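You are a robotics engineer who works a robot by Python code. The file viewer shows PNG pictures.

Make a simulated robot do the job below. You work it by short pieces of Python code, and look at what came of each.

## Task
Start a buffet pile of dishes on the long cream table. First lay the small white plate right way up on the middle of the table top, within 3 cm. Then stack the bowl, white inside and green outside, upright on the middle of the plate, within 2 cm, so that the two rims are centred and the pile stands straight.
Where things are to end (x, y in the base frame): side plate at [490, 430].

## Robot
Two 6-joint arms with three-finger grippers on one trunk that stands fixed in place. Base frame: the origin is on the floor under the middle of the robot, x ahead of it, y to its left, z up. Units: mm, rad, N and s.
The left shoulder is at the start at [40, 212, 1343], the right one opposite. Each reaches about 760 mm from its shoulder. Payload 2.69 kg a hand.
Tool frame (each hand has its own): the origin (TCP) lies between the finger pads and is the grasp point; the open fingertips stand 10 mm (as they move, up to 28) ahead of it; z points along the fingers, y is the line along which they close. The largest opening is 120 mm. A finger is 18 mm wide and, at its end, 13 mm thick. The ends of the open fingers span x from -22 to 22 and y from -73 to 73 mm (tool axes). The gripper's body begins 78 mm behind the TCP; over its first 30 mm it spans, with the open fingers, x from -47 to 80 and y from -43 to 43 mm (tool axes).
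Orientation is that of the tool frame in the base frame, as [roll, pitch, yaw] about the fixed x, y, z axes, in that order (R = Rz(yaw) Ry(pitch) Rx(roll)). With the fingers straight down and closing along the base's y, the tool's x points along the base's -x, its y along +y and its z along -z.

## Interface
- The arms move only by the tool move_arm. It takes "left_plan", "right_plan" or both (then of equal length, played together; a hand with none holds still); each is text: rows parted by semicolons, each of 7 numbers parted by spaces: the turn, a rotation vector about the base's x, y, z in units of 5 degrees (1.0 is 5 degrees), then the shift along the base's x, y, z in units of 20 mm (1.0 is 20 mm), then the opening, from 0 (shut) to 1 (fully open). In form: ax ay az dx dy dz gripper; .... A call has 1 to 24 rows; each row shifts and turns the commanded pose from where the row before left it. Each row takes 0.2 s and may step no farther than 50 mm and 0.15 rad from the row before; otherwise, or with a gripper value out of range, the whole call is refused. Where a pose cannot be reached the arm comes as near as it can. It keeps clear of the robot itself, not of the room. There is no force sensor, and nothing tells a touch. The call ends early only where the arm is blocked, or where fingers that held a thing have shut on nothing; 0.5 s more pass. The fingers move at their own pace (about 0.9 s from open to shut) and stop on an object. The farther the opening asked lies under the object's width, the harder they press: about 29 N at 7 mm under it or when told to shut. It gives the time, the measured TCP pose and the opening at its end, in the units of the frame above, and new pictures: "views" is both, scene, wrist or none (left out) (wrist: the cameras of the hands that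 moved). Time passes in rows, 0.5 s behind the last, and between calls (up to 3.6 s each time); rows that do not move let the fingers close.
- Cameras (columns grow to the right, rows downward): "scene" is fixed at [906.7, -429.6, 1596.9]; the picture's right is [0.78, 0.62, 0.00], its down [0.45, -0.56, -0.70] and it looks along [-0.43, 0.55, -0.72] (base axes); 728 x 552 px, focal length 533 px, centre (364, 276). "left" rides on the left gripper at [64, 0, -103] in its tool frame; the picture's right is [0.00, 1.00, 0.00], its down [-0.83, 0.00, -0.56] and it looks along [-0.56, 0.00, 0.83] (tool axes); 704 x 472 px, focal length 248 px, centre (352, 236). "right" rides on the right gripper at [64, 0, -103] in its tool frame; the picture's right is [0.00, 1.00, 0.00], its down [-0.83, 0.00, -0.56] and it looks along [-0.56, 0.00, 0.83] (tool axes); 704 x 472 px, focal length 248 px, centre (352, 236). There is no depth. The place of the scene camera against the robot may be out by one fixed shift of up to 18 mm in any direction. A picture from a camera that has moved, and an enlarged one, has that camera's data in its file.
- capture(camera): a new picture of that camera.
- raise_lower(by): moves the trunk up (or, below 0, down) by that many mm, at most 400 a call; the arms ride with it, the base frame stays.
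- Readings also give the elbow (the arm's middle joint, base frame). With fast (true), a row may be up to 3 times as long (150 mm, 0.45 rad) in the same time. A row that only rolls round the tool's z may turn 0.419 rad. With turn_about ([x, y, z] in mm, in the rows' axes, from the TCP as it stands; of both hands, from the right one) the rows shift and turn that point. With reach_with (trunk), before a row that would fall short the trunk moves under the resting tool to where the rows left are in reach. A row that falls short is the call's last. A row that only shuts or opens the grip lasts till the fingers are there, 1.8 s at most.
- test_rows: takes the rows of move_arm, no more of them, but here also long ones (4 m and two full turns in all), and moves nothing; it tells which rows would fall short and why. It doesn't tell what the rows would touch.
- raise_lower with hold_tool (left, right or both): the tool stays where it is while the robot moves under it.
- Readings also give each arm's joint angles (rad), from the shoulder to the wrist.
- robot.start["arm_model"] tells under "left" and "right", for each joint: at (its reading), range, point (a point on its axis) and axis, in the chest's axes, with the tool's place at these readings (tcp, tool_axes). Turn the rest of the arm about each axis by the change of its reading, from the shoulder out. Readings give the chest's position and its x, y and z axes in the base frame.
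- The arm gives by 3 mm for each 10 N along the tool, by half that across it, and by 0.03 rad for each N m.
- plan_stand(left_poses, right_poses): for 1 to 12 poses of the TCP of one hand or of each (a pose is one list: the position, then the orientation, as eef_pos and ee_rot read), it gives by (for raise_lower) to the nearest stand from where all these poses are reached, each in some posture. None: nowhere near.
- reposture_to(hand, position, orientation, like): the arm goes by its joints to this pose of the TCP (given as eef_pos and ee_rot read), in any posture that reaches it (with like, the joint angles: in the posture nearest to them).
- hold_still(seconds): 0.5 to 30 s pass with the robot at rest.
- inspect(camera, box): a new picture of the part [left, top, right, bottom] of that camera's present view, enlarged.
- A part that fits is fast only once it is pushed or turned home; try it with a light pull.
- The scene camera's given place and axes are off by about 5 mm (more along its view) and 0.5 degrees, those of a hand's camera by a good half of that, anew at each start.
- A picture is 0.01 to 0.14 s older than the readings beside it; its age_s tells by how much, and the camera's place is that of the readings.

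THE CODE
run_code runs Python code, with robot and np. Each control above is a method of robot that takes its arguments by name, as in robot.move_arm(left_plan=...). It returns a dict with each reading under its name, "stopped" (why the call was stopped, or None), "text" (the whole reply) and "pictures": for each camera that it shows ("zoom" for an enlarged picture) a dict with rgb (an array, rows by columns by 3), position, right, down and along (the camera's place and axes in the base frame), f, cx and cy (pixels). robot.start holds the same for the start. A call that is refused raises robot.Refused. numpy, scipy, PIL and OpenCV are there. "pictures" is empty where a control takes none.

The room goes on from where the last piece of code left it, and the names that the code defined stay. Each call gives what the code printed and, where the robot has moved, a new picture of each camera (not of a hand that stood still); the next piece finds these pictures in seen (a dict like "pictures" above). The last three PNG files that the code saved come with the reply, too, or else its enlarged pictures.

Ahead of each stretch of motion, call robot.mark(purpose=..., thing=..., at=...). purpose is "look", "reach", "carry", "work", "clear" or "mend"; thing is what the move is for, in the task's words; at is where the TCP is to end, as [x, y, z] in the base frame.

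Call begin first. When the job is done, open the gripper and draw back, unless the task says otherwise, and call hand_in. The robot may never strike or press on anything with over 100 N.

Request:
begin()

```text
The code runs in /workdir/runs/start0.
t: 0.0
left_eef_pos: [331.6, 360.5, 984.2]
left_ee_rot: [-3.137, 0.005, 3.141]
left_width: 119.8
left_joint angles: [0.178, 0.67, 0.0, 1.918, 0.744, -2.011, 0.237]
left_elbow: [107.3, 396.3, 1122.3]
right_eef_pos: [453.3, -212.6, 910.4]
right_ee_rot: [3.141, 0.0, 3.141]
right_width: 120.1
right_joint angles: [0.541, 0.0, 0.0, 1.251, 0.0, -1.791, 0.0]
right_elbow: [214.9, -213.7, 1106.2]
trunk travel left (down, up): [-469.0, 28.0]
chest position: [-0.0, 0.4, 1343.0]
chest axes: [[1.0, 0.0, -0.0002], [0.0, 1.0, -0.0001], [0.0002, 0.0001, 1.0]]
at 0 s; pictures: scene, right, left
```

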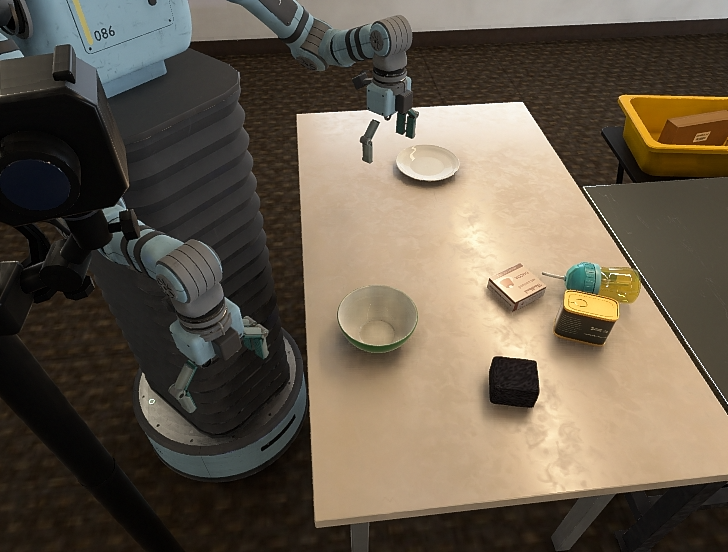

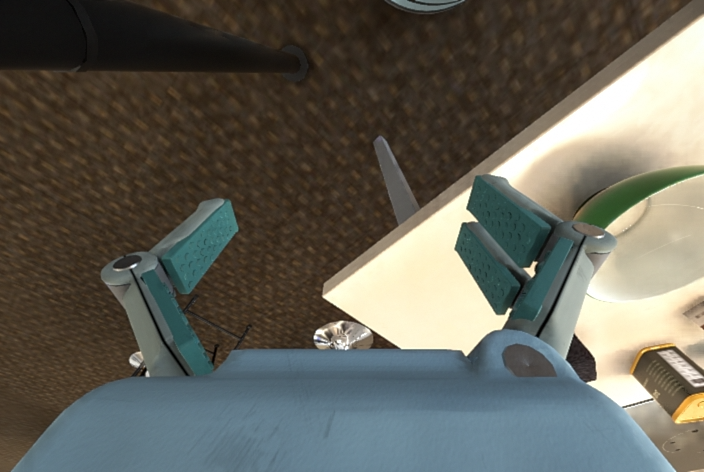

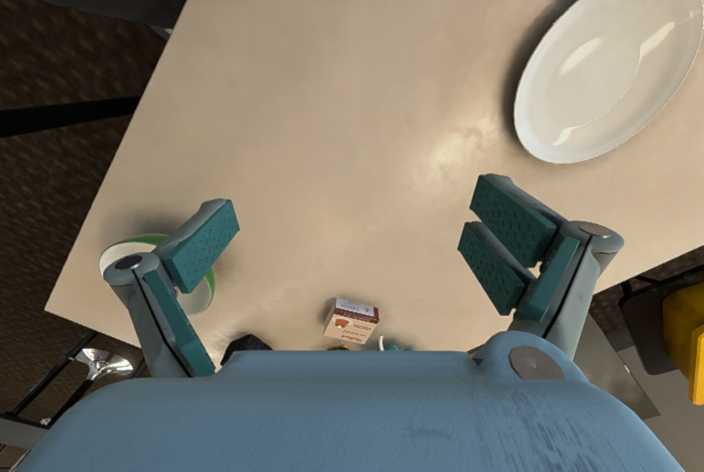

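```python
from PIL import Image
print(robot.start.keys())
print(robot.start['arm_model'])
S0=robot.start['pictures']
for k,p in S0.items():
    print(k,{a:b for a,b in p.items() if a!='rgb'})
z1=robot.inspect(camera='scene',box=[380,125,480,200])['pictures']['zoom']
z2=robot.inspect(camera='scene',box=[320,270,440,365])['pictures']['zoom']
print({a:b for a,b in z1.items() if a!='rgb'}, z1['rgb'].shape)
Image.fromarray(z1['rgb']).save('z1.png');Image.fromarray(z2['rgb']).save('z2.png')
z3=robot.inspect(camera='left',box=[480,0,704,180])['pictures']['zoom']
Image.fromarray(z3['rgb']).save('z3.png')
```

```text
dict_keys(['stopped', 'text', 't', 'left_eef_pos', 'left_ee_rot', 'left_width', 'left_joint angles', 'left_elbow', 'right_eef_pos', 'right_ee_rot', 'right_width', 'right_joint angles', 'right_elbow', 'trunk travel left (down, up)', 'chest position', 'chest axes', 'pictures', 'arm_model'])
{'left': {'at': [0.1775, 0.66933, 0.0, 1.91847, 0.74421, -2.00992, 0.23702], 'range': [[-1.15192, 2.96706], [-0.40143, 2.56563], [0.0, 0.0], [0.03491, 2.51327], [-2.86234, 2.86234], [-2.00713, 2.00713], [-3.00197, 3.00197]], 'point': [[39.8, 147.2, 0.1], [39.8, 211.9, 0.1], [52.0, 266.5, -67.7], [107.7, 393.8, -221.2], [187.7, 393.8, -206.8], [330.4, 359.5, -137.1], [330.6, 359.3, -192.1]], 'axis': [[0.0, -1.0, -0.0001], [0.9842, 0.0, 0.1768], [0.0, 0.0, 0.0], [0.1097, -0.7841, -0.6108], [-0.8782, 0.2114, -0.4291], [-0.2347, -0.9721, 0.0014], [-0.0038, 0.0024, 1.0]], 'slides': [False, False, False, False, False, False, False], 'tcp': [331.2, 359.0, -357.5], 'tool_axes': [[-1.0, 0.0, -0.0038], [0.0, 1.0, -0.0024], [0.0038, -0.0024, -1.0]]}, 'right': {'at': [0.54053, 0.0, 0.0, 1.2507, 0.0, -1.79123, 0.0], 'range': [[-1.15192, 2.96706], [-0.40143, 2.56563], [0.0, 0.0], [0.03491, 2.51327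], [-2.86234, 2.86234], [-2.00713, 2.00713], [-3.00197, 3.00197]], 'point': [[39.8, -147.6, 0.1], [39.8, -212.2, 0.1], [85.0, -212.2, -75.3], [214.4, -212.2, -237.0], [295.1, -212.2, -247.3], [453.6, -212.2, -211.7], [453.6, -212.2, -266.7]], 'axis': [[0.0, -1.0, -0.0001], [-0.8573, 0.0001, -0.5148], [0.0, 0.0, 0.0], [0.0, -1.0, -0.0001], [0.9758, 0.0, 0.2188], [0.0, -1.0, -0.0001], [0.0002, 0.0001, -1.0]], 'slides': [False, False, False, False, False, False, False], 'tcp': [453.6, -212.2, -432.1], 'tool_axes': [[-1.0, 0.0, -0.0002], [0.0, 1.0, 0.0001], [0.0002, 0.0001, -1.0]]}}
scene {'position': array([ 906.7, -429.6, 1596.9]), 'right': array([0.7847, 0.6199, 0.    ]), 'down': array([ 0.4456, -0.564 , -0.6952]), 'along': array([-0.431 ,  0.5455, -0.7188]), 'f': 532.7, 'cx': 364.0, 'cy': 276.0, 'age_s': 0.089}
right {'position': array([ 389.2, -212. , 1012.9]), 'right': array([-4.2e-03,  1.0e+00,  6.0e-04]), 'down': array([0.8313, 0.0032, 0.5558]), 'along': array([ 0.5558,  0.0029, -0.8313]), 'f': 248.1, 'cx': 352.0, 'cy': 236.0, 'age_s': 0.023}
left {'position': array([ 268.2,  360.8, 1088.9]), 'right': array([ 0.0041,  1.    , -0.0018]), 'down': array([ 0.8298, -0.0023,  0.5581]), 'along': array([ 0.5581, -0.0039, -0.8298]), 'f': 248.1, 'cx': 352.0, 'cy': 236.0, 'age_s': 0.017}
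{'position': array([ 906.7, -429.6, 1596.9]), 'right': array([0.7847, 0.6199, 0.    ]), 'down': array([ 0.4456, -0.564 , -0.6952]), 'along': array([-0.431 ,  0.5455, -0.7188]), 'f': 3877.9, 'cx': -116.5, 'cy': 1102.3, 'age_s': 0.089} (552, 728, 3)
at 0 s; pictures: z1.png, z2.png, z3.png
```

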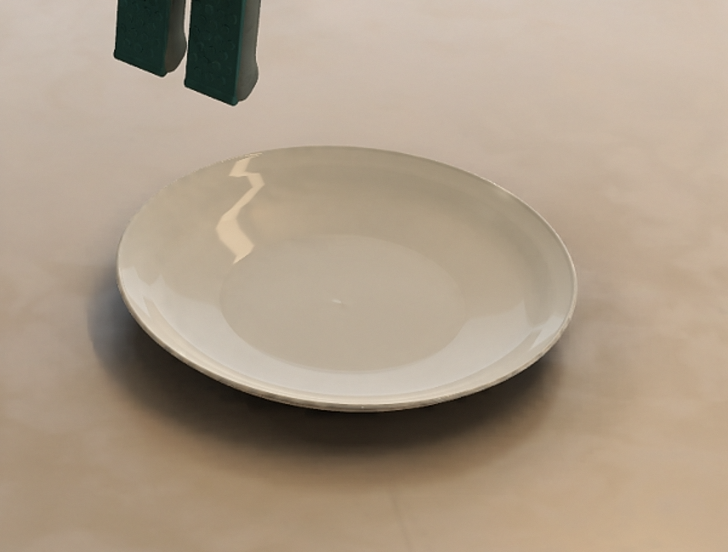

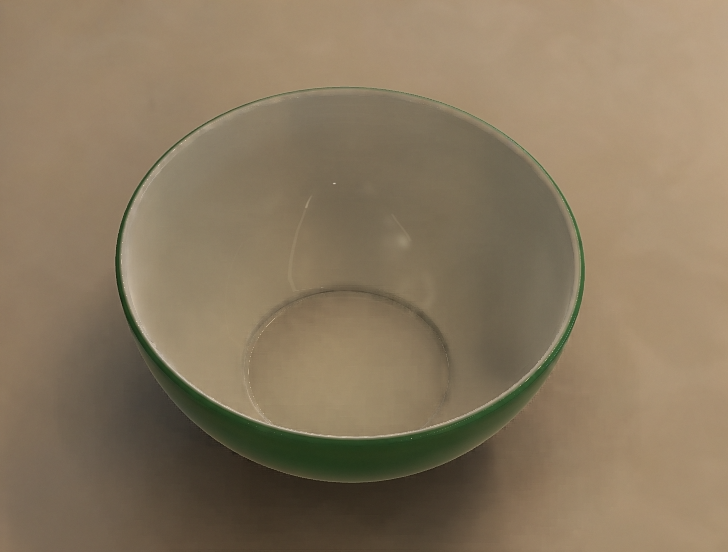

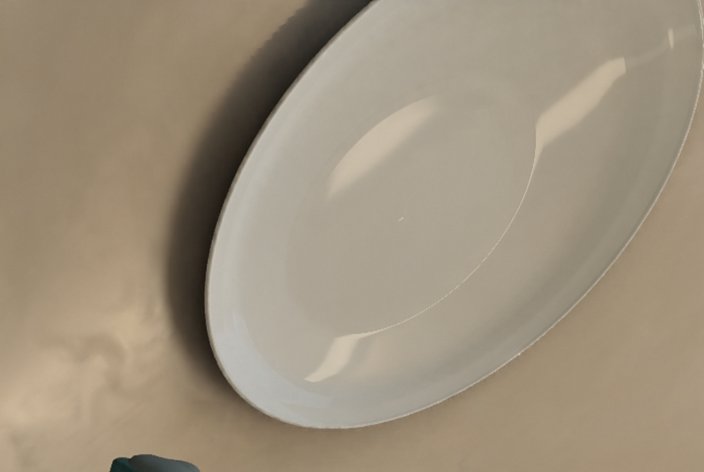

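```python
import cv2
from scipy.optimize import least_squares
from scipy.spatial.transform import Rotation as Rot
def ray(p,u,v):
    d=p['along']+p['right']*(u-p['cx'])/p['f']+p['down']*(v-p['cy'])/p['f']
    return np.array(p['position'],float),d/np.linalg.norm(d)
def onz(p,u,v,z):
    o,d=ray(p,u,v); return o+d*(z-o[2])/d[2]
def proj(p,X):
    X=np.asarray(X,float)-p['position']
    w=X@p['along']
    return np.stack([p['cx']+p['f']*(X@p['right'])/w,p['cy']+p['f']*(X@p['down'])/w],-1)
def tri(obs):
    A=np.zeros((3,3));b=np.zeros(3)
    rs=[ray(*o) for o in obs]
    for o,d in rs:
        M=np.eye(3)-np.outer(d,d);A+=M;b+=M@o
    X=np.linalg.solve(A,b)
    return X,[np.linalg.norm(np.cross(X-o,d)) for o,d in rs]
np.set_printoptions(precision=3,suppress=True)
sc,L,Rr=S0['scene'],S0['left'],S0['right']
print('corner',tri([(sc,315,522),(L,45,309),(Rr,323,294)]))
print('corner',tri([(L,45,309),(Rr,323,294)]))
print('plate centre',tri([(z1,337,301),(z3,401,218)]))
zs={}
for n,(c,b) in dict(a=('scene',[295,495,355,540]),b=('left',[15,280,105,340]),c=('right',[290,265,380,325])).items():
    zs[n]=robot.inspect(camera=c,box=b)['pictures']['zoom']
    Image.fromarray(zs[n]['rgb']).save(n+'.png')
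```

```text
corner (array([ 663.645, -250.558,  759.718]), [np.float64(5.8043869426200265), np.float64(3.0925751667981967), np.float64(3.5218144652440295)])
corner (array([ 661.231, -252.854,  760.314]), [np.float64(1.1831909990479776), np.float64(1.1831909990478184)])
plate centre (array([283.785, 626.096, 766.126]), [np.float64(3.6712234575759655), np.float64(3.6712234575762586)])
at 0 s; pictures: a.png, b.png, c.png
```

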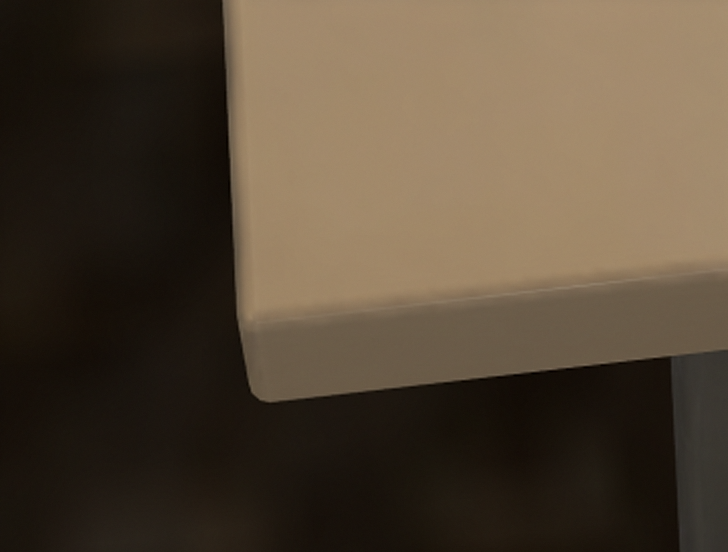

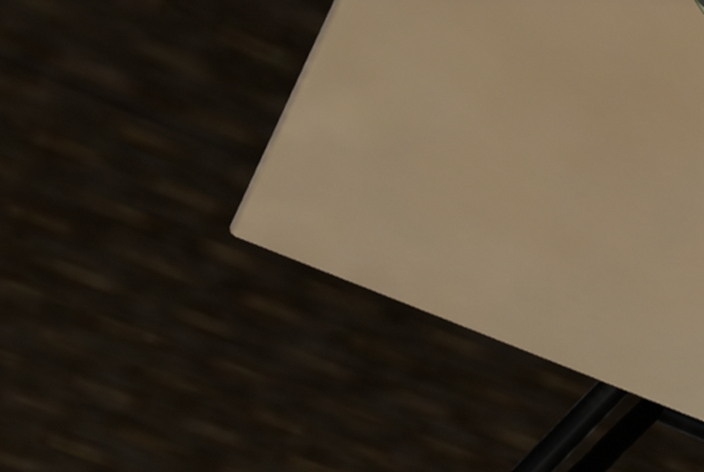

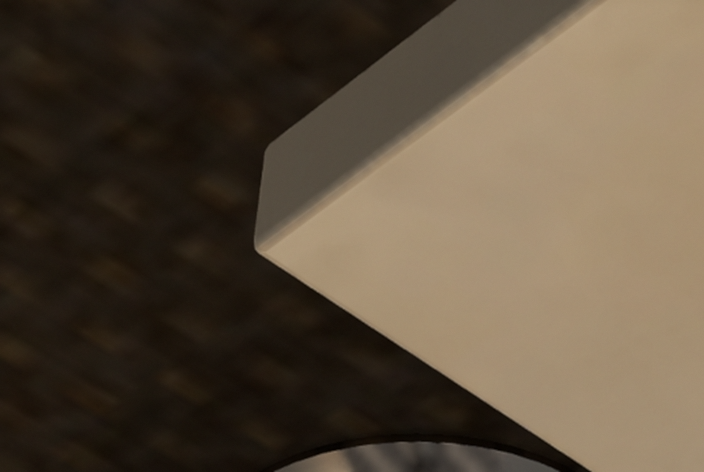

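```python
print(tri([(zs['a'],243,320),(zs['b'],230,233),(zs['c'],256,249)]))
print(tri([(zs['b'],230,233),(zs['c'],256,249)]))
for uv in [(297,114),(523,102),(315,522),(728,474),(728,412)]:
    print(uv,onz(sc,*uv,760))
pl1=[(116,268),(128,225),(160,190),(205,165),(260,151),(330,145),(400,152),(470,173),(530,207),(565,245),(578,285),(568,325),(530,365),(470,392),(400,405),(340,406),(270,394),(200,366),(150,328),(125,297)]
pl3=[(372,0),(320,50),(270,115),(230,190),(208,260),(205,310),(215,365),(245,404),(290,425),(340,429),(400,417),(460,392),(520,355),(580,302),(640,228),(680,155),(700,90)]
def circ(P):
    P=np.asarray(P)[:,:2]
    A=np.c_[2*P,np.ones(len(P))];b=(P**2).sum(1)
    s=np.linalg.lstsq(A,b,rcond=None)[0];r=np.sqrt(s[2]+s[0]**2+s[1]**2)
    return s[:2],r,np.std(np.linalg.norm(P-s[:2],axis=1))
for z in [770,775,780,785,790,795]:
    print(z,circ([onz(z1,*q,z) for q in pl1]),circ([onz(z3,*q,z) for q in pl3]))
bw2=[(115,262),(125,210),(160,155),(215,117),(280,94),(345,86),(420,95),(490,124),(545,170),(575,220),(585,268),(575,320),(540,372),(490,408),(430,433),(360,442),(290,434),(230,414),(170,374),(130,320)]
for z in [810,820,830,840]:
    print(z,circ([onz(z2,*q,z) for q in bw2]))
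for n,(c,b) in dict(d=('right',[560,150,704,310]),e=('left',[85,220,235,325]),f=('scene',[340,60,440,170])).items():
    zs[n]=robot.inspect(camera=c,box=b)['pictures']['zoom']
    Image.fromarray(zs[n]['rgb']).save(n+'.png')
```

```text
(array([ 664.092, -250.3  ,  762.476]), [np.float64(5.600756672414506), np.float64(2.8649313619706445), np.float64(3.103761511279779)])
(array([ 662.66 , -253.172,  762.313]), [np.float64(0.12983244043175665), np.float64(0.12983244043158432)])
(297, 114) [-190.524  624.481  760.   ]
(523, 102) [ 324.056 1127.288  760.   ]
(315, 522) [ 667.34  -246.078  760.   ]
(728, 474) [1138.638  220.814  760.   ]
(728, 412) [1111.15   340.824  760.   ]
770 (array([278.298, 645.416]), np.float64(85.63239323899451), np.float64(0.6565909089843494)) (array([282.167, 631.54 ]), np.float64(89.0124757391656), np.float64(0.5133911222767408))
775 (array([282.098, 638.916]), np.float64(85.11460152754658), np.float64(0.6526207136222609)) (array([281.948, 627.295]), np.float64(87.61685837104291), np.float64(0.5053417161576019))
780 (array([285.898, 632.416]), np.float64(84.59680981610015), np.float64(0.6486505182601728)) (array([281.729, 623.051]), np.float64(86.22124100291126), np.float64(0.4972923100384441))
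785 (array([289.698, 625.915]), np.float64(84.07901810465277), np.float64(0.6446803228980701)) (array([281.51 , 618.806]), np.float64(84.8256236347894), np.float64(0.4892429039193152))
790 (array([293.497, 619.415]), np.float64(83.56122639321038), np.float64(0.6407101275359803)) (array([281.291, 614.561]), np.float64(83.43000626665969), np.float64(0.4811934978001674))
795 (array([297.297, 612.915]), np.float64(83.0434346817594), np.float64(0.6367399321738589)) (array([281.072, 610.316]), np.float64(82.03438889853662), np.float64(0.4731440916810166))
810 (array([518.081, 104.355]), np.float64(76.89915013682587), np.float64(0.5237184208665806))
820 (array([523.02 ,  97.569]), np.float64(75.92190842712057), np.float64(0.5170629573912916))
830 (array([527.959,  90.784]), np.float64(74.94466671741708), np.float64(0.5104074939159535))
840 (array([532.897,  83.998]), np.float64(73.96742500771165), np.float64(0.5037520304406577))
at 0 s; pictures: d.png, e.png, f.png
```

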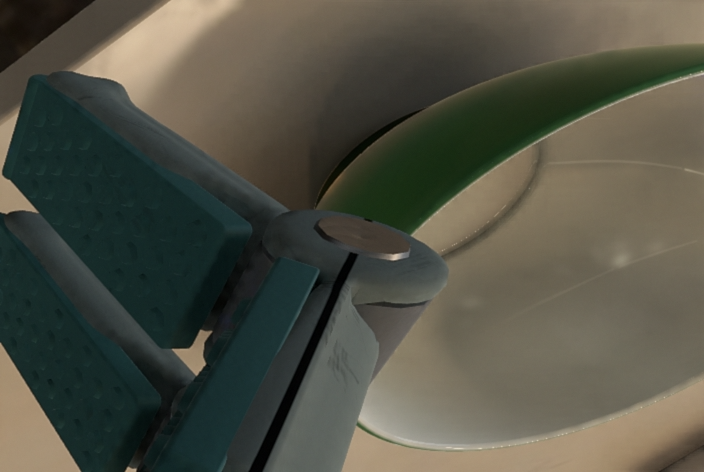

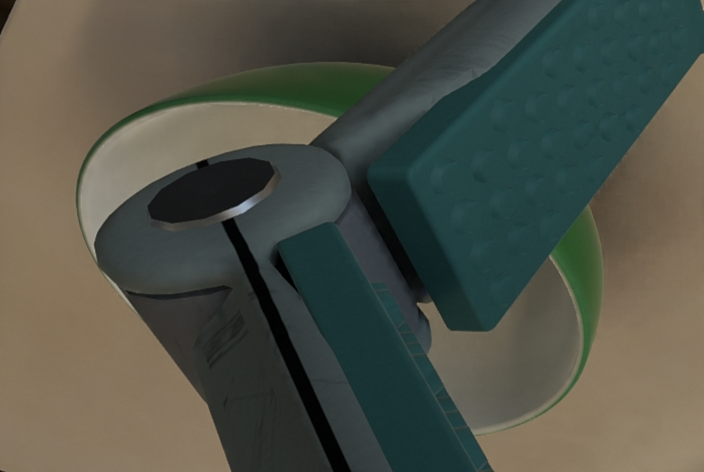

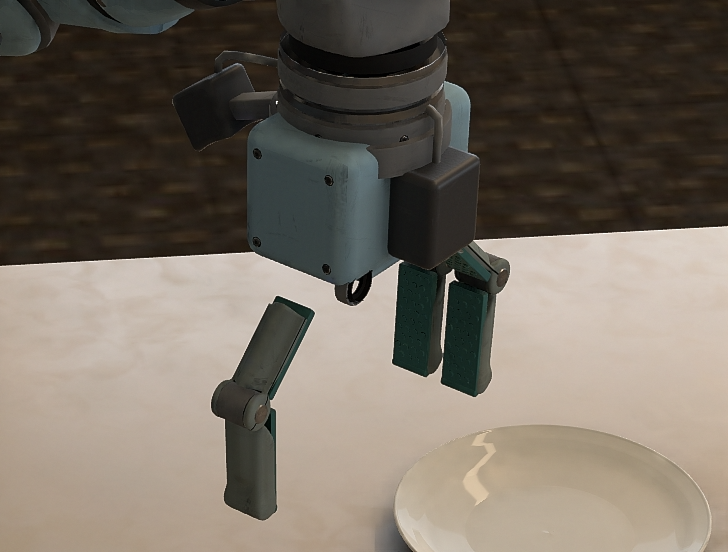

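```python
bd=[(414,232),(450,200),(500,163),(550,132),(600,108),(650,88),(700,73),(360,426),(400,444),(450,450),(520,444),(580,428),(640,404),(700,375)]
be=[(335,114),(280,103),(220,100),(170,105),(120,126),(90,158),(77,200),(82,238),(100,272),(553,256),(575,295),(585,335),(580,375),(555,405),(520,425),(480,434)]
for z in [815,820,825,830,835,840,845]:
    print(z,circ([onz(z2,*q,z) for q in bw2]),circ([onz(zs['d'],*q,z) for q in bd]),circ([onz(zs['e'],*q,z) for q in be]))
# scene offset from gripper
Rl=Rot.from_euler('xyz',robot.start['left_ee_rot']).as_matrix();Pl=np.array(robot.start['left_eef_pos'])
for q in [(22,60,10),(-22,60,10),(4,60,10),(-4,60,10),(9,-73,10),(-9,-73,10),(-9,-60,10)]:
    print(q,proj(zs['f'],Pl+Rl@q))
# bowl inner bottom ring
ring=[(248,370),(256,335),(290,303),(345,289),(400,303),(437,333),(451,375),(442,412),(262,412)]
for z in [762,766,770,775]:
    print(z,circ([onz(z2,*q,z) for q in ring]))
pring=[(220,300),(240,265),(290,241),(345,234),(400,244),(448,270),(467,307),(450,342),(400,367),(345,374),(290,366),(240,338)]
for z in [762,766,770,775]:
    print(z,circ([onz(z1,*q,z) for q in pring]),onz(z1,337,301,z),onz(z3,401,218,z))
```

```text
815 (array([520.551, 100.962]), np.float64(76.41052928197243), np.float64(0.5203906891289152)) (array([535.318, 100.762]), np.float64(78.14773545990751), np.float64(0.8001425544309632)) (array([540.812,  61.563]), np.float64(79.10700496512618), np.float64(0.45050533997709796))
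820 (array([523.02 ,  97.569]), np.float64(75.92190842712057), np.float64(0.5170629573912916)) (array([531.627,  92.86 ]), np.float64(76.17331061250957), np.float64(0.779926724354367)) (array([535.835,  67.025]), np.float64(77.66291944184694), np.float64(0.44228143818856325))
825 (array([525.489,  94.177]), np.float64(75.43328757226799), np.float64(0.5137352256536043)) (array([527.935,  84.958]), np.float64(74.19888576511785), np.float64(0.7597108942777892)) (array([530.859,  72.488]), np.float64(76.21883391856191), np.float64(0.4340575364000837))
830 (array([527.959,  90.784]), np.float64(74.94466671741708), np.float64(0.5104074939159535)) (array([524.243,  77.056]), np.float64(72.22446091772113), np.float64(0.7394950642012101)) (array([525.882,  77.95 ]), np.float64(74.7747483952781), np.float64(0.42583363461160434))
835 (array([530.428,  87.391]), np.float64(74.4560458625632), np.float64(0.5070797621782961)) (array([520.552,  69.154]), np.float64(70.25003607032639), np.float64(0.7192792341246422)) (array([520.906,  83.413]), np.float64(73.33066287199263), np.float64(0.4176097328231813))
840 (array([532.897,  83.998]), np.float64(73.96742500771165), np.float64(0.5037520304406577)) (array([516.86 ,  61.252]), np.float64(68.2756112229315), np.float64(0.6990634040480639)) (array([515.929,  88.875]), np.float64(71.88657734870512), np.float64(0.4093858310347543))
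845 (array([535.366,  80.606]), np.float64(73.47880415285702), np.float64(0.5004242987029988)) (array([513.168,  53.35 ]), np.float64(66.30118637553517), np.float64(0.6788475739714867)) (array([510.953,  94.338]), np.float64(70.44249182541878), np.float64(0.40116192924636895))
(22, 60, 10) [367.236 369.721]
(-22, 60, 10) [449.695 403.096]
(4, 60, 10) [400.641 383.241]
(-4, 60, 10) [415.632 389.309]
(9, -73, 10) [199.584 515.109]
(-9, -73, 10) [234.202 530.662]
(-9, -60, 10) [253.983 516.406]
762 (array([525.006,  96.313]), np.float64(34.829539453508076), np.float64(0.48874590559878806))
766 (array([526.835,  93.794]), np.float64(34.662671376110296), np.float64(0.48640432741906964))
770 (array([528.664,  91.274]), np.float64(34.495803298713255), np.float64(0.4840627492393388))
775 (array([530.95 ,  88.124]), np.float64(34.287218201969935), np.float64(0.4811357765147048))
762 (array([283.203, 637.281]), np.float64(45.597759922955895), np.float64(0.7437019667419819)) [280.602 636.668 762.   ] [282.355 625.133 762.   ]
766 (array([286.19 , 632.169]), np.float64(45.37930137738847), np.float64(0.7401388958748552)) [283.601 631.559 766.   ] [282.182 621.899 766.   ]
770 (array([289.178, 627.058]), np.float64(45.160842831824716), np.float64(0.7365758250077091)) [286.601 626.451 770.   ] [282.008 618.664 770.   ]
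775 (array([292.912, 620.668]), np.float64(44.887769649869234), np.float64(0.7321219864238273)) [290.351 620.065 775.   ] [281.792 614.621 775.   ]
at 0 s; pictures: none, as the robot has not moved
```

```python
for n,(c,b) in dict(g=('scene',[150,305,290,420]),h=('left',[90,180,270,320]),i=('left',[440,160,640,330])).items():
    zs[n]=robot.inspect(camera=c,box=b)['pictures']['zoom']
    im=zs[n]['rgb'].astype(float)/255
    Image.fromarray((im**0.6*255).astype(np.uint8)).save(n+'.png')
```

```text
at 0 s; pictures: g.png, h.png, i.png
```

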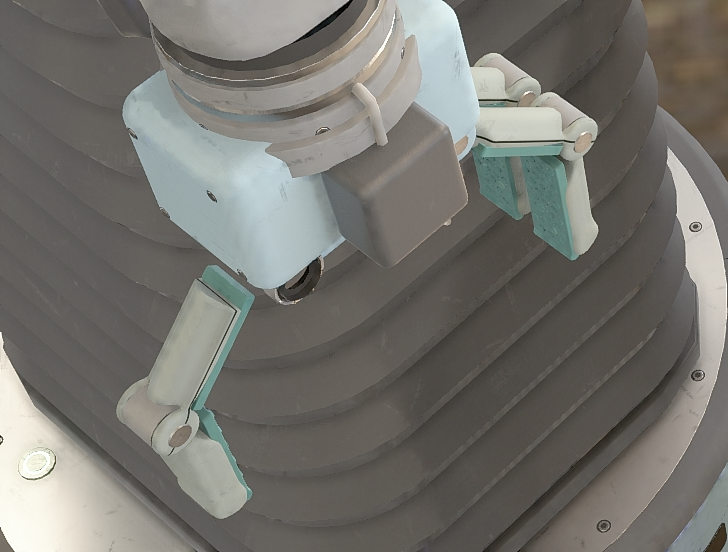

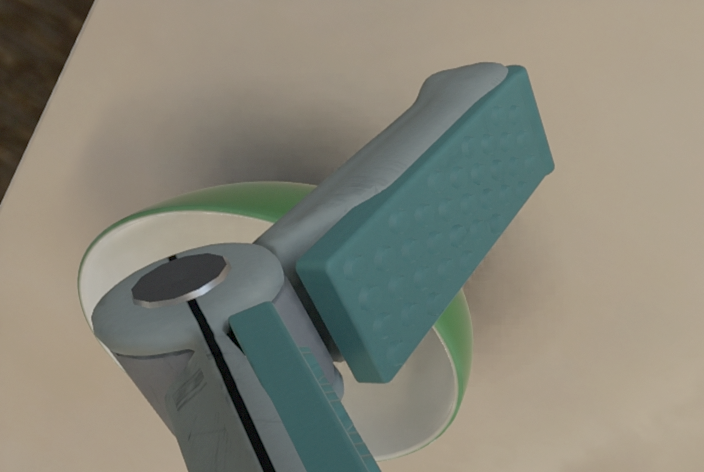

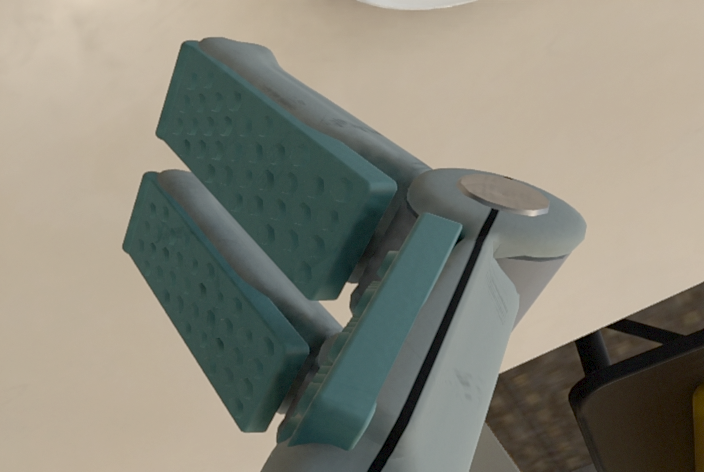

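```python
def toolray(p,u,v,P,Rm):
    o,d=ray(p,u,v);return Rm.T@(o-P),Rm.T@d
def tplane(p,u,v,ax,val,P=Pl,Rm=Rl):
    o,d=toolray(p,u,v,P,Rm);return o+d*(val-o[ax])/d[ax]
print('cam in tool',Rl.T@(L['position']-Pl),Rl.T@L['along'],Rl.T@L['right'])
print('single pad face')
for q in [(525,66),(555,168),(388,382),(326,262)]: print(q,tplane(zs['h'],*q,1,-60))
print('single side x=9')
for q in [(525,66),(507,65),(480,63),(450,68),(428,78),(418,102),(350,160),(260,238),(180,277),(92,320)]: print(q,tplane(zs['h'],*q,0,9))
print('double pad face')
for q in [(183,42),(156,135),(312,300),(370,182),(145,173),(122,248),(243,431),(285,350)]: print(q,tplane(zs['i'],*q,1,60))
print('double side x=22')
for q in [(183,42),(200,40),(225,38),(250,42),(270,50),(280,68),(350,115),(425,168),(505,192),(586,228)]: print(q,tplane(zs['i'],*q,0,22))

AM=robot.start['arm_model']
def fk(q,side='left',chest=np.array([0,0.4,1343.]),full=False):
    m=AM[side];Rm=np.eye(3);t=np.zeros(3);pts=[]
    for i in range(7):
        ax=np.array(m['axis'][i]);p=np.array(m['point'][i])
        pts.append(Rm@p+t+chest)
        if np.linalg.norm(ax)<.5: continue
        Ri=Rot.from_rotvec(ax/np.linalg.norm(ax)*(q[i]-m['at'][i])).as_matrix()
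        t=Rm@(p-Ri@p)+t;Rm=Rm@Ri
    P=Rm@np.array(m['tcp'])+t+chest;T=Rm@np.array(m['tool_axes']).T
    return (P,T,np.array(pts)) if full else (P,T)
idx=[0,1,3,4,5,6]
def ik(P,T,q0,side='left',cz=1343.):
    rg=np.array(AM[side]['range'])[idx];ch=np.array([0,.4,cz])
    def f(x):
        q=np.zeros(7);q[idx]=x;p,t=fk(q,side,ch)
        return np.r_[p-P,200*Rot.from_matrix(t@T.T).as_rotvec()]
    r=least_squares(f,np.clip(np.array(q0)[idx],rg[:,0]+1e-4,rg[:,1]-1e-4),bounds=(rg[:,0],rg[:,1]))
    q=np.zeros(7);q[idx]=r.x;return q,np.linalg.norm(r.fun)
q0=np.array(robot.start['left_joint angles'])
print(fk(q0))
```

```text
cam in tool [  62.876   -0.22  -105.016] [-0.554  0.     0.833] [-0.003  1.    -0.003]
single pad face
(525, 66) [  9.923 -60.      7.684]
(555, 168) [ -7.73  -60.      7.547]
(388, 382) [ -5.451 -60.    -40.13 ]
(326, 262) [ 11.357 -60.    -40.139]
single side x=9
(525, 66) [  9.    -61.042   9.649]
(507, 65) [  9.    -63.895  10.025]
(480, 63) [  9.    -68.281  10.771]
(450, 68) [  9.    -71.995   9.069]
(428, 78) [  9.    -73.607   5.723]
(418, 102) [  9.    -71.246  -1.786]
(350, 160) [  9.   -71.85 -17.06]
(260, 238) [  9.    -72.324 -32.992]
(180, 277) [  9.    -76.064 -39.488]
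(92, 320) [  9.    -79.678 -45.8  ]
double pad face
(183, 42) [21.674 60.     8.343]
(156, 135) [ 3.952 60.     8.369]
(312, 300) [  5.704  60.    -39.653]
(370, 182) [ 22.823  60.    -39.465]
(145, 173) [-4.169 60.     8.37 ]
(122, 248) [-22.385  60.      8.873]
(243, 431) [-19.843  60.    -39.195]
(285, 350) [ -3.221  60.    -39.399]
double side x=22
(183, 42) [22.    59.524  7.446]
(200, 40) [22.    62.813  8.377]
(225, 38) [22.    67.507  9.303]
(250, 42) [22.    70.765  7.306]
(270, 50) [22.    72.123  3.535]
(280, 68) [22.    69.544 -4.186]
(350, 115) [ 22.     69.893 -20.8  ]
(425, 168) [ 22.     69.732 -35.02 ]
(505, 192) [ 22.     74.753 -40.373]
(586, 228) [ 22.     77.354 -47.351]
(array([331.099, 359.824, 985.661]), array([[-1.   , -0.   ,  0.003],
       [-0.   ,  1.   , -0.001],
       [-0.003, -0.001, -1.   ]]))
at 0 s; pictures: none, as the robot has not moved
```

```python
def Tor(phi,th,up=1):
    phi,th=np.radians([phi,th])
    z=np.array([np.cos(phi)*np.cos(th),np.sin(phi)*np.cos(th),-np.sin(th)])
    y=up*np.array([np.cos(phi)*np.sin(th),np.sin(phi)*np.sin(th),np.cos(th)])
    return np.c_[np.cross(y,z),y,z]
def hv(phi): return np.array([np.cos(np.radians(phi)),np.sin(np.radians(phi)),0])
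PC=np.array([282,619,0.]);TC=np.array([490,430,0.]);BC=np.array([525,78,0.]);Z=np.array([0,0,1.])
for cz in [1343,1290]:
  print('chest',cz)
  for nm,C,phis,th,r,z in [('plate',PC,[45,60,75,90,105],28,100,790),('tgt',TC,[0,15,30,45,60],28,100,785),('bowl',BC,[-90,-60,-30,0,30,60,90],72,72,828),('bowl tgt',TC,[-90,-60,-30,0,30,60,90],72,72,834)]:
    for ph in phis:
        for up in ([1] if th<50 else [1,-1]):
            P=C-r*hv(ph)+z*Z
            q,e=ik(P,Tor(ph,th,up),q0,cz=cz)
            print(nm,ph,up,q,round(e,1))
```

```text
chest 1343
plate 45 1 [-0.424  0.464  0.     1.014 -1.645 -0.504  1.045] 0.0
plate 60 1 [-0.31   0.362  0.     1.095 -1.189 -0.709  0.596] 0.0
plate 75 1 [-0.107  0.277  0.     0.995 -1.05  -0.938  0.487] 0.0
plate 90 1 [ 0.201  0.225  0.     0.636 -1.026 -1.089  0.585] 0.0
plate 105 1 [ 0.512  0.23   0.     0.21  -0.963 -1.104  0.733] 21.1
tgt 0 1 [ 0.061  0.439  0.     0.543 -0.429  0.564 -0.821] 0.0
tgt 15 1 [-0.07   0.309  0.     0.895 -2.696 -0.217  1.541] 0.0
tgt 30 1 [-0.022  0.155  0.     0.943 -1.674 -0.377  0.519] 0.0
tgt 45 1 [ 0.148  0.019  0.     0.758 -1.582 -0.661  0.47 ] 0.0
tgt 60 1 [ 0.494 -0.062  0.     0.21  -1.618 -0.9    0.742] 9.5
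bowl -90 1 [ 0.823 -0.06   0.     0.397  0.155 -1.122 -3.002] 48.7
bowl -90 -1 [ 0.896  0.003  0.     0.21   0.345 -1.037 -0.154] 28.3
bowl -60 1 [ 0.598 -0.027  0.     0.752  0.265 -1.199 -2.683] 0.0
bowl -60 -1 [ 0.599 -0.027  0.     0.751  0.265 -1.198  0.459] 0.0
bowl -30 1 [ 0.361 -0.154  0.     1.134  0.002 -1.22  -2.06 ] 0.0
bowl -30 -1 [ 0.361 -0.154  0.     1.133  0.002 -1.219  1.082] 0.0
bowl 0 1 [ 0.319 -0.325  0.     1.129 -0.356 -1.158 -1.421] 0.0
bowl 0 -1 [ 0.319 -0.325  0.     1.128 -0.356 -1.158  1.721] 0.0
bowl 30 1 [ 0.547 -0.401  0.     0.688 -0.583 -1.097 -0.645] 10.1
bowl 30 -1 [ 0.547 -0.401  0.     0.688 -0.583 -1.097  2.497] 10.0
bowl 60 1 [ 0.849 -0.401  0.     0.166 -0.57  -0.971  0.057] 35.6
bowl 60 -1 [ 0.712 -0.401  0.     0.461 -0.53  -1.1    3.002] 41.7
bowl 90 1 [ 0.881 -0.401  0.     0.198 -0.513 -1.038  0.518] 72.9
bowl 90 -1 [ 0.626 -0.348  0.     0.749 -0.334 -1.219  3.002] 121.5
bowl tgt -90 1 [ 0.463  0.527  0.     0.94   0.497 -1.247 -3.002] 138.5
bowl tgt -90 -1 [ 0.833  0.564  0.     0.21   0.644 -1.078 -0.683] 80.3
bowl tgt -60 1 [ 0.537  0.586  0.     0.676  0.706 -1.171 -3.002] 58.1
bowl tgt -60 -1 [ 0.767  0.596  0.     0.21   0.789 -1.046 -0.266] 40.5
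bowl tgt -30 1 [ 0.569  0.59   0.     0.49   0.844 -1.067 -2.785] 0.0
bowl tgt -30 -1 [ 0.57   0.59   0.     0.488  0.844 -1.067  0.356] 0.0
bowl tgt 0 1 [ 0.243  0.537  0.     1.104  0.608 -1.105 -1.831] 0.0
bowl tgt 0 -1 [ 0.244  0.537  0.     1.103  0.608 -1.105  1.31 ] 0.0
bowl tgt 30 1 [ 0.254  0.377  0.     1.222  0.237 -1.211 -1.146] 0.0
bowl tgt 30 -1 [ 0.255  0.377  0.     1.221  0.237 -1.211  1.995] 0.0
bowl tgt 60 1 [ 0.443  0.218  0.     1.007 -0.063 -1.28  -0.588] 0.0
bowl tgt 60 -1 [ 0.444  0.219  0.     1.007 -0.063 -1.28   2.554] 0.0
bowl tgt 90 1 [ 0.882  0.145  0.     0.21  -0.25  -1.047  0.007] 8.5
bowl tgt 90 -1 [ 0.803  0.178  0.     0.393 -0.142 -1.139  3.002] 20.4
chest 1290
plate 45 1 [-0.62   0.579  0.     1.394 -1.173 -0.589  0.662] 0.0
plate 60 1 [-0.463  0.451  0.     1.458 -0.906 -0.849  0.344] 0.0
plate 75 1 [-0.244  0.34   0.     1.379 -0.853 -1.098  0.255] 0.0
plate 90 1 [ 0.021  0.272  0.     1.145 -0.854 -1.291  0.298] 0.0
plate 105 1 [ 0.384  0.245  0.     0.631 -0.863 -1.357  0.489] 0.0
tgt 0 1 [-0.191  0.538  0.     1.106 -0.637  0.256 -0.431] 0.0
tgt 15 1 [-0.226  0.379  0.     1.309 -0.963 -0.139 -0.12 ] 0.0
tgt 30 1 [-0.154  0.189  0.     1.344 -1.019 -0.447 -0.147] 0.0
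tgt 45 1 [-0.002  0.023  0.     1.219 -1.201 -0.718 -0.013] 0.0
tgt 60 1 [ 0.246 -0.081  0.     0.891 -1.339 -0.979  0.216] 0.0
bowl -90 1 [ 0.808 -0.038  0.     0.632  0.213 -1.383 -3.002] 36.5
bowl -90 -1 [ 0.991  0.008  0.     0.21   0.339 -1.193 -0.127] 8.6
bowl -60 1 [ 0.543 -0.03   0.     1.076  0.245 -1.459 -2.612] 0.0
bowl -60 -1 [ 0.544 -0.03   0.     1.075  0.244 -1.458  0.529] 0.0
bowl -30 1 [ 0.345 -0.176  0.     1.376 -0.021 -1.446 -2.058] 0.0
bowl -30 -1 [ 0.346 -0.176  0.     1.375 -0.021 -1.446  1.084] 0.0
bowl 0 1 [ 0.296 -0.374  0.     1.372 -0.382 -1.367 -1.497] 0.0
bowl 0 -1 [ 0.296 -0.374  0.     1.371 -0.382 -1.367  1.645] 0.0
bowl 30 1 [ 0.499 -0.401  0.     1.011 -0.477 -1.346 -0.829] 26.7
bowl 30 -1 [ 0.499 -0.401  0.     1.011 -0.477 -1.346  2.313] 26.5
bowl 60 1 [ 1.005 -0.401  0.     0.071 -0.46  -1.076  0.02 ] 33.0
bowl 60 -1 [ 0.838 -0.401  0.     0.421 -0.46  -1.241  3.002] 36.7
bowl 90 1 [ 0.99  -0.401  0.     0.181 -0.428 -1.168  0.476] 58.1
bowl 90 -1 [ 0.634 -0.401  0.     0.907 -0.429 -1.411  3.002] 109.9
bowl tgt -90 1 [ 0.456  0.619  0.     1.087  0.64  -1.402 -3.002] 126.2
bowl tgt -90 -1 [ 0.929  0.598  0.     0.21   0.604 -1.218 -0.674] 62.8
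bowl tgt -60 1 [ 0.564  0.652  0.     0.771  0.773 -1.334 -3.002] 42.0
bowl tgt -60 -1 [ 0.867  0.638  0.     0.21   0.742 -1.2   -0.25 ] 21.8
bowl tgt -30 1 [ 0.415  0.677  0.     0.922  0.873 -1.275 -2.537] 0.0
bowl tgt -30 -1 [ 0.416  0.676  0.     0.921  0.873 -1.275  0.604] 0.0
bowl tgt 0 1 [ 0.201  0.622  0.     1.345  0.65  -1.276 -1.707] 0.0
bowl tgt 0 -1 [ 0.202  0.622  0.     1.344  0.65  -1.276  1.434] 0.0
bowl tgt 30 1 [ 0.238  0.435  0.     1.449  0.284 -1.417 -1.097] 0.0
bowl tgt 30 -1 [ 0.238  0.436  0.     1.448  0.284 -1.417  2.044] 0.0
bowl tgt 60 1 [ 0.419  0.248  0.     1.263 -0.031 -1.511 -0.606] 0.0
bowl tgt 60 -1 [ 0.419  0.249  0.     1.263 -0.03  -1.511  2.535] 0.0
bowl tgt 90 1 [ 0.752  0.157  0.     0.7   -0.2   -1.427 -0.08 ] 0.0
bowl tgt 90 -1 [ 0.734  0.173  0.     0.742 -0.165 -1.444  3.002] 9.9
at 0 s; pictures: none, as the robot has not moved
```

```python
def mosaic(cam,box,s=3):
    W,H=(728,552) if cam=='scene' else (704,472)
    w,h=W/s,H/s
    nx=int(np.ceil((box[2]-box[0])/w-1e-6));ny=int(np.ceil((box[3]-box[1])/h-1e-6))
    base=robot.capture(camera=cam)['pictures'][cam]
    out=dict(base);out['f']=base['f']*s;out['cx']=(base['cx']-box[0])*s;out['cy']=(base['cy']-box[1])*s
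    OW,OH=int((box[2]-box[0])*s),int((box[3]-box[1])*s)
    img=np.zeros((OH,OW,3),np.uint8)
    for j in range(ny):
        for i in range(nx):
            l=min(box[0]+i*w,W-w);t=min(box[1]+j*h,H-h)
            z=robot.inspect(camera=cam,box=[int(l),int(t),int(l+w),int(t+h)])['pictures']['zoom']
            k=out['f']/z['f']
            M=np.array([[k,0,out['cx']-k*z['cx']],[0,k,out['cy']-k*z['cy']]])
            cv2.warpAffine(z['rgb'],M,(OW,OH),dst=img,borderMode=cv2.BORDER_TRANSPARENT,flags=cv2.INTER_NEAREST)
    out['rgb']=img;return out
ML0=mosaic('left',[0,0,704,472],4)
MR0=mosaic('right',[0,0,704,472],4)
MS0=mosaic('scene',[182,0,728,552],4)
Image.fromarray(ML0['rgb']).resize((1408,944)).save('ml0.png')
Image.fromarray(MS0['rgb']).resize((1092,1104)).save('ms0.png')

def rows_from(poses,grips):
    out=[]
    for (Pa,Ta),(Pb,Tb),g in zip(poses[:-1],poses[1:],grips):
        rv=Rot.from_matrix(Tb@Ta.T).as_rotvec()/np.radians(5);d=(Pb-Pa)/20
        out.append(' '.join('%.4f'%v for v in [*rv,*d,g]))
    return '; '.join(out)
def ease(n):
    t=np.linspace(0,1,n+1);return 0.35*t+0.65*(1-np.cos(np.pi*t))/2
def slerp(Ta,Tb,s): return Rot.from_rotvec(s*Rot.from_matrix(Tb@Ta.T).as_rotvec()).as_matrix()@Ta
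def bez(pts,s):
    pts=[np.array(p,float) for p in pts]
    while len(pts)>1: pts=[a+(b-a)*s for a,b in zip(pts[:-1],pts[1:])]
    return pts[0]
def pose(r): return np.array(r['left_eef_pos'],float),Rot.from_euler('xyz',r['left_ee_rot']).as_matrix()
PH=70;TH=28
P0,T0=pose(robot.start)
Ppre=PC-140*hv(PH)+815*Z;Tg=Tor(PH,TH)
n=12;ss=ease(n)
poses=[(bez([P0,(P0+Ppre)/2+20*Z-15*hv(PH),Ppre],s),slerp(T0,Tg,s)) for s in ss]
grips=[1+(0.22-1)*min(1,(i+1)/8) for i in range(n)]
plan1=rows_from(poses,grips);print(plan1)
print(robot.test_rows(left_plan=plan1)['text'])
q=q0
for P,T in poses:
    q,e=ik(P,T,q);print(P,q,round(e,1),fk(q,full=True)[2][[3,5]].round().tolist())
```

```text
0.4961 -0.0855 -0.1432 -0.2160 0.2010 -0.2632 0.9025; 0.7598 -0.1310 -0.2194 -0.3275 0.3167 -0.4157 0.8050; 0.9963 -0.1717 -0.2877 -0.4236 0.4314 -0.5681 0.7075; 1.1894 -0.2050 -0.3434 -0.4969 0.5392 -0.7124 0.6100; 1.3259 -0.2285 -0.3828 -0.5427 0.6320 -0.8380 0.5125; 1.3965 -0.2407 -0.4033 -0.5587 0.7009 -0.9327 0.4150; 1.3965 -0.2407 -0.4033 -0.5456 0.7371 -0.9840 0.3175; 1.3259 -0.2285 -0.3828 -0.5058 0.7333 -0.9817 0.2200; 1.1894 -0.2050 -0.3434 -0.4436 0.6855 -0.9200 0.2200; 0.9963 -0.1717 -0.2877 -0.3642 0.5944 -0.7993 0.2200; 0.7598 -0.1310 -0.2194 -0.2733 0.4657 -0.6272 0.2200; 0.4961 -0.0855 -0.1432 -0.1763 0.3099 -0.4177 0.2200
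every row is in reach
[331.6 360.5 984.2] [ 0.175  0.673  0.     1.912  0.747 -2.     0.233] 0.0 [[107.0, 395.0, 1122.0], [331.0, 361.0, 1205.0]]
[327.281 364.52  978.936] [ 0.146  0.663  0.     1.937  0.689 -1.996  0.213] 0.0 [[101.0, 393.0, 1119.0], [325.0, 356.0, 1199.0]]
[320.73  370.853 970.623] [ 0.101  0.644  0.     1.971  0.594 -1.985  0.179] 0.0 [[91.0, 388.0, 1113.0], [315.0, 348.0, 1190.0]]
[312.259 379.482 959.261] [ 0.039  0.614  0.     2.006  0.46  -1.959  0.127] 0.0 [[77.0, 381.0, 1105.0], [303.0, 338.0, 1175.0]]
[302.321 390.265 945.014] [-0.037  0.57   0.     2.03   0.291 -1.909  0.06 ] 0.0 [[59.0, 370.0, 1095.0], [287.0, 327.0, 1156.0]]
[291.468 402.905 928.254] [-0.121  0.512  0.     2.032  0.099 -1.821 -0.009] 0.0 [[37.0, 356.0, 1086.0], [270.0, 316.0, 1130.0]]
[280.293 416.924 909.6  ] [-0.204  0.449  0.     2.002 -0.097 -1.691 -0.061] 0.0 [[14.0, 340.0, 1079.0], [251.0, 307.0, 1098.0]]
[269.382 431.666 889.919] [-0.275  0.387  0.     1.933 -0.284 -1.531 -0.073] 0.0 [[-7.0, 323.0, 1074.0], [232.0, 301.0, 1063.0]]
[259.266 446.332 870.284] [-0.324  0.336  0.     1.828 -0.46  -1.365 -0.037] 0.0 [[-22.0, 309.0, 1072.0], [214.0, 298.0, 1027.0]]
[250.394 460.042 851.884] [-0.347  0.299  0.     1.699 -0.629 -1.218  0.043] 0.0 [[-29.0, 299.0, 1070.0], [198.0, 298.0, 991.0]]
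[243.109 471.931 835.897] [-0.348  0.273  0.     1.561 -0.79  -1.106  0.153] 0.0 [[-30.0, 291.0, 1068.0], [184.0, 300.0, 960.0]]
[237.644 481.246 823.354] [-0.334  0.257  0.     1.434 -0.929 -1.032  0.267] 0.0 [[-27.0, 287.0, 1066.0], [174.0, 302.0, 935.0]]
[234.117 487.443 815.   ] [-0.317  0.248  0.     1.338 -1.031 -0.991  0.358] 0.0 [[-22.0, 284.0, 1065.0], [168.0, 305.0, 918.0]]
at 0 s; pictures: scene, ml0.png, ms0.png
```

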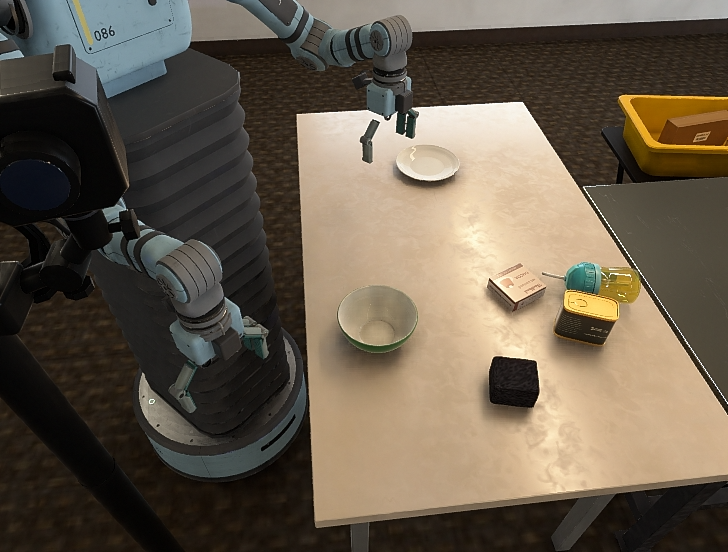

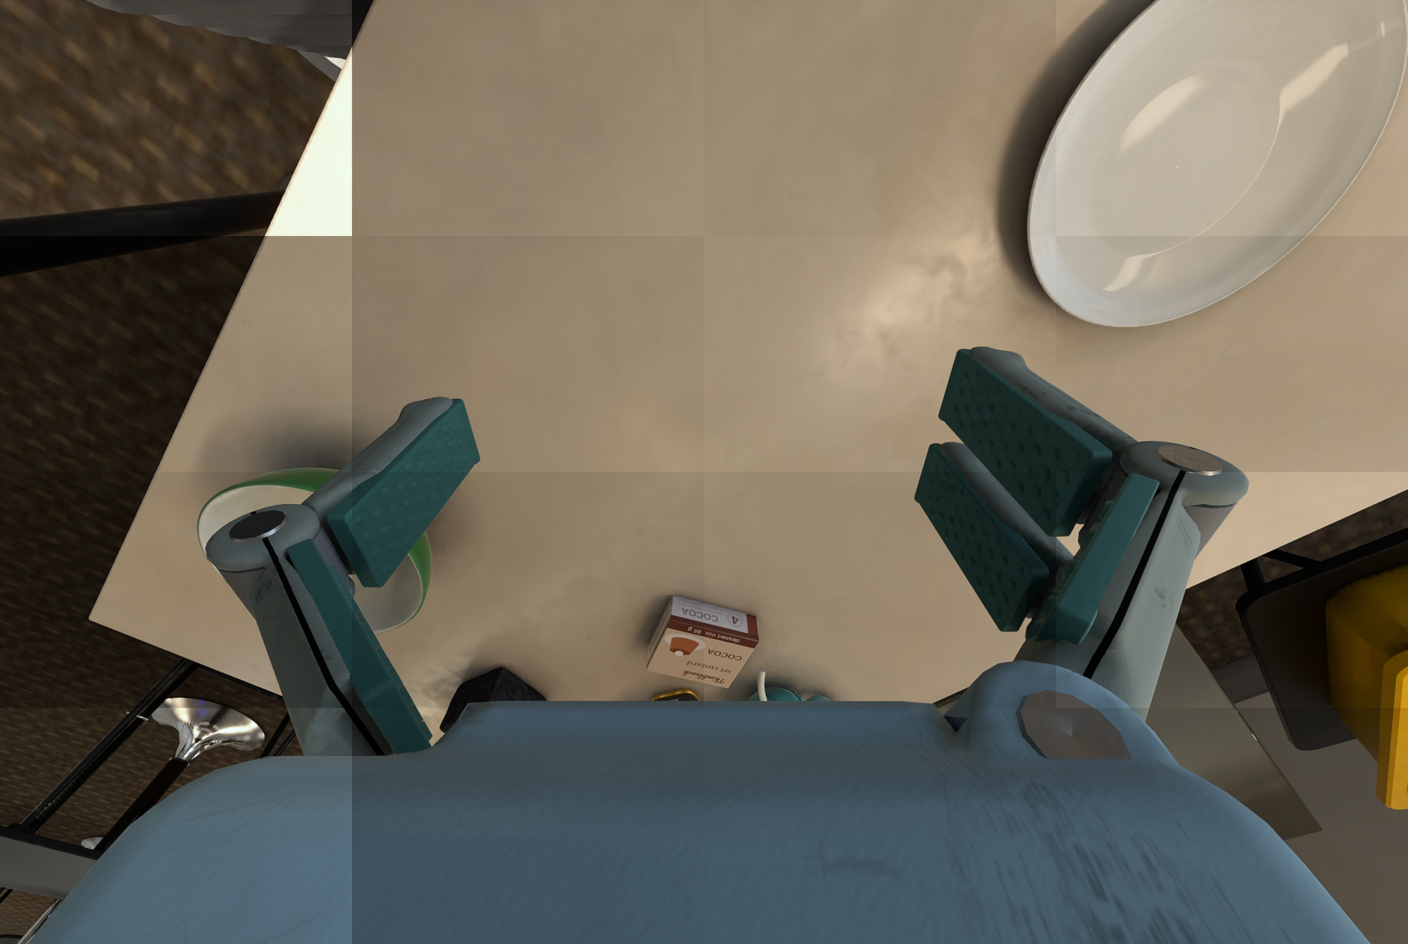

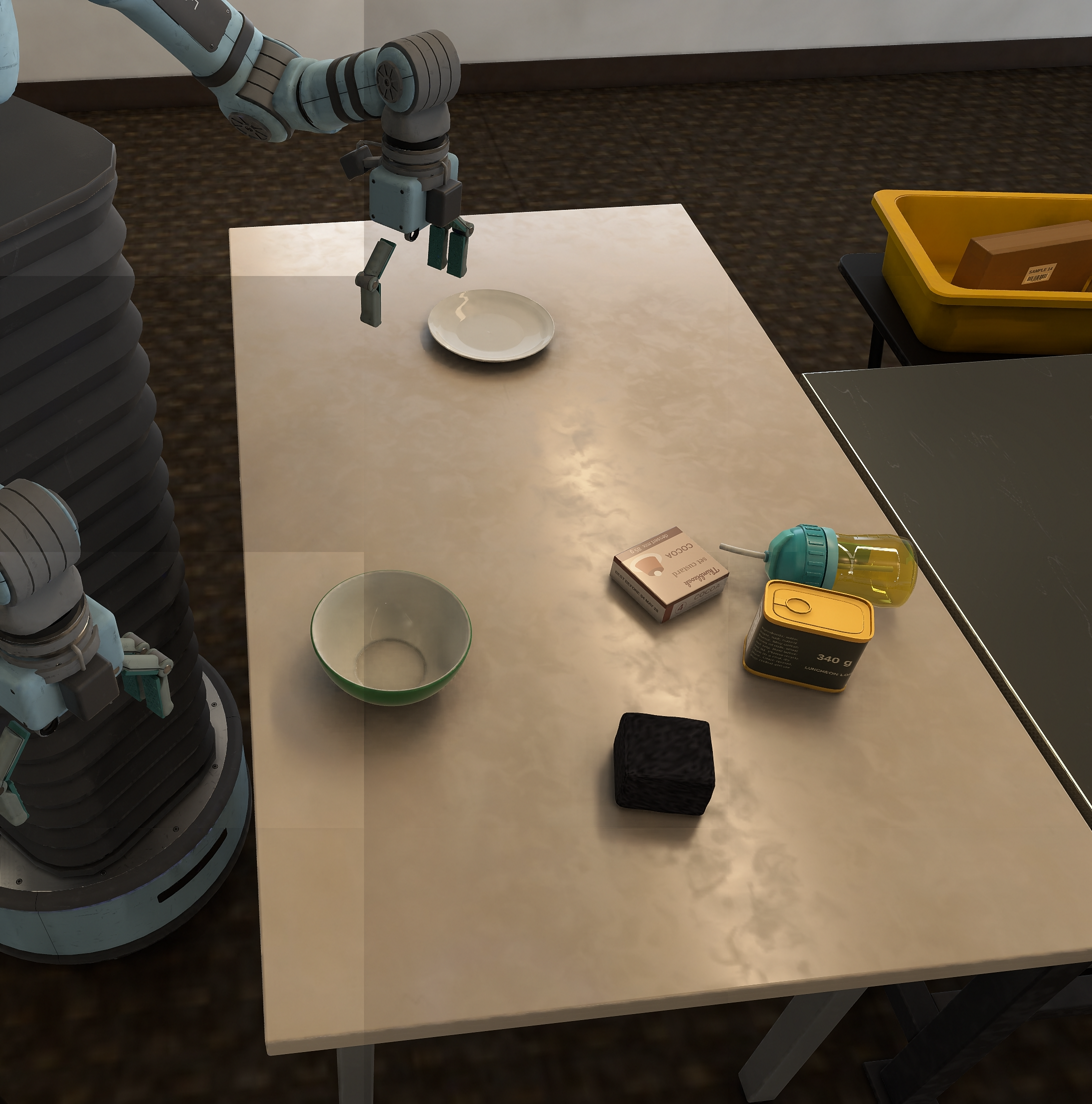

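```python
robot.mark(purpose='reach',thing='small white plate',at=(PC-102*hv(PH)+798*Z).round().tolist())
r1=robot.move_arm(left_plan=plan1,views='both');print(r1['text'])
cmd=poses[-1]
print(cmd,pose(r1),fk(r1['left_joint angles'],chest=np.array(r1['chest position'])))
ML1=mosaic('left',[0,0,704,354],4)
Image.fromarray(ML1['rgb']).resize((1408,708)).save('ml1.png')
zs['s1']=robot.inspect(camera='scene',box=[335,120,475,226])['pictures']['zoom']
Image.fromarray(zs['s1']['rgb']).save('s1.png')
```

```text
t: 2.8
left_eef_pos: [233.7, 485.5, 814.1]
left_ee_rot: [2.054, -0.002, 2.791]
left_width: 26.5
left_joint angles: [-0.321, 0.244, 0.0, 1.34, -1.044, -0.993, 0.361]
left_elbow: [-25.8, 282.7, 1063.7]
right_eef_pos: [453.5, -212.4, 910.2]
right_ee_rot: [3.141, 0.0, 3.141]
right_width: 120.1
right_joint angles: [0.541, 0.0, 0.0, 1.25, 0.0, -1.791, 0.0]
right_elbow: [214.9, -213.7, 1106.2]
left joints allow a turn about the tool's z of: [3.316, -2.618]
trunk travel left (down, up): [-469.0, 28.0]
chest position: [0.1, 0.4, 1343.0]
chest axes: [[1.0, 0.0, -0.0002], [0.0, 1.0, -0.0002], [0.0002, 0.0002, 1.0]]
(array([234.117, 487.443, 815.   ]), array([[-0.94 ,  0.161,  0.302],
       [ 0.342,  0.441,  0.83 ],
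       [-0.   ,  0.883, -0.469]])) (array([233.7, 485.5, 814.1]), array([[-0.939,  0.161,  0.303],
       [ 0.343,  0.436,  0.832],
       [ 0.002,  0.886, -0.465]])) (array([233.338, 486.353, 815.853]), array([[-0.939,  0.163,  0.304],
       [ 0.345,  0.434,  0.832],
       [ 0.003,  0.886, -0.464]]))
at 3 s; pictures: scene, left, ml1.png, s1.png
```

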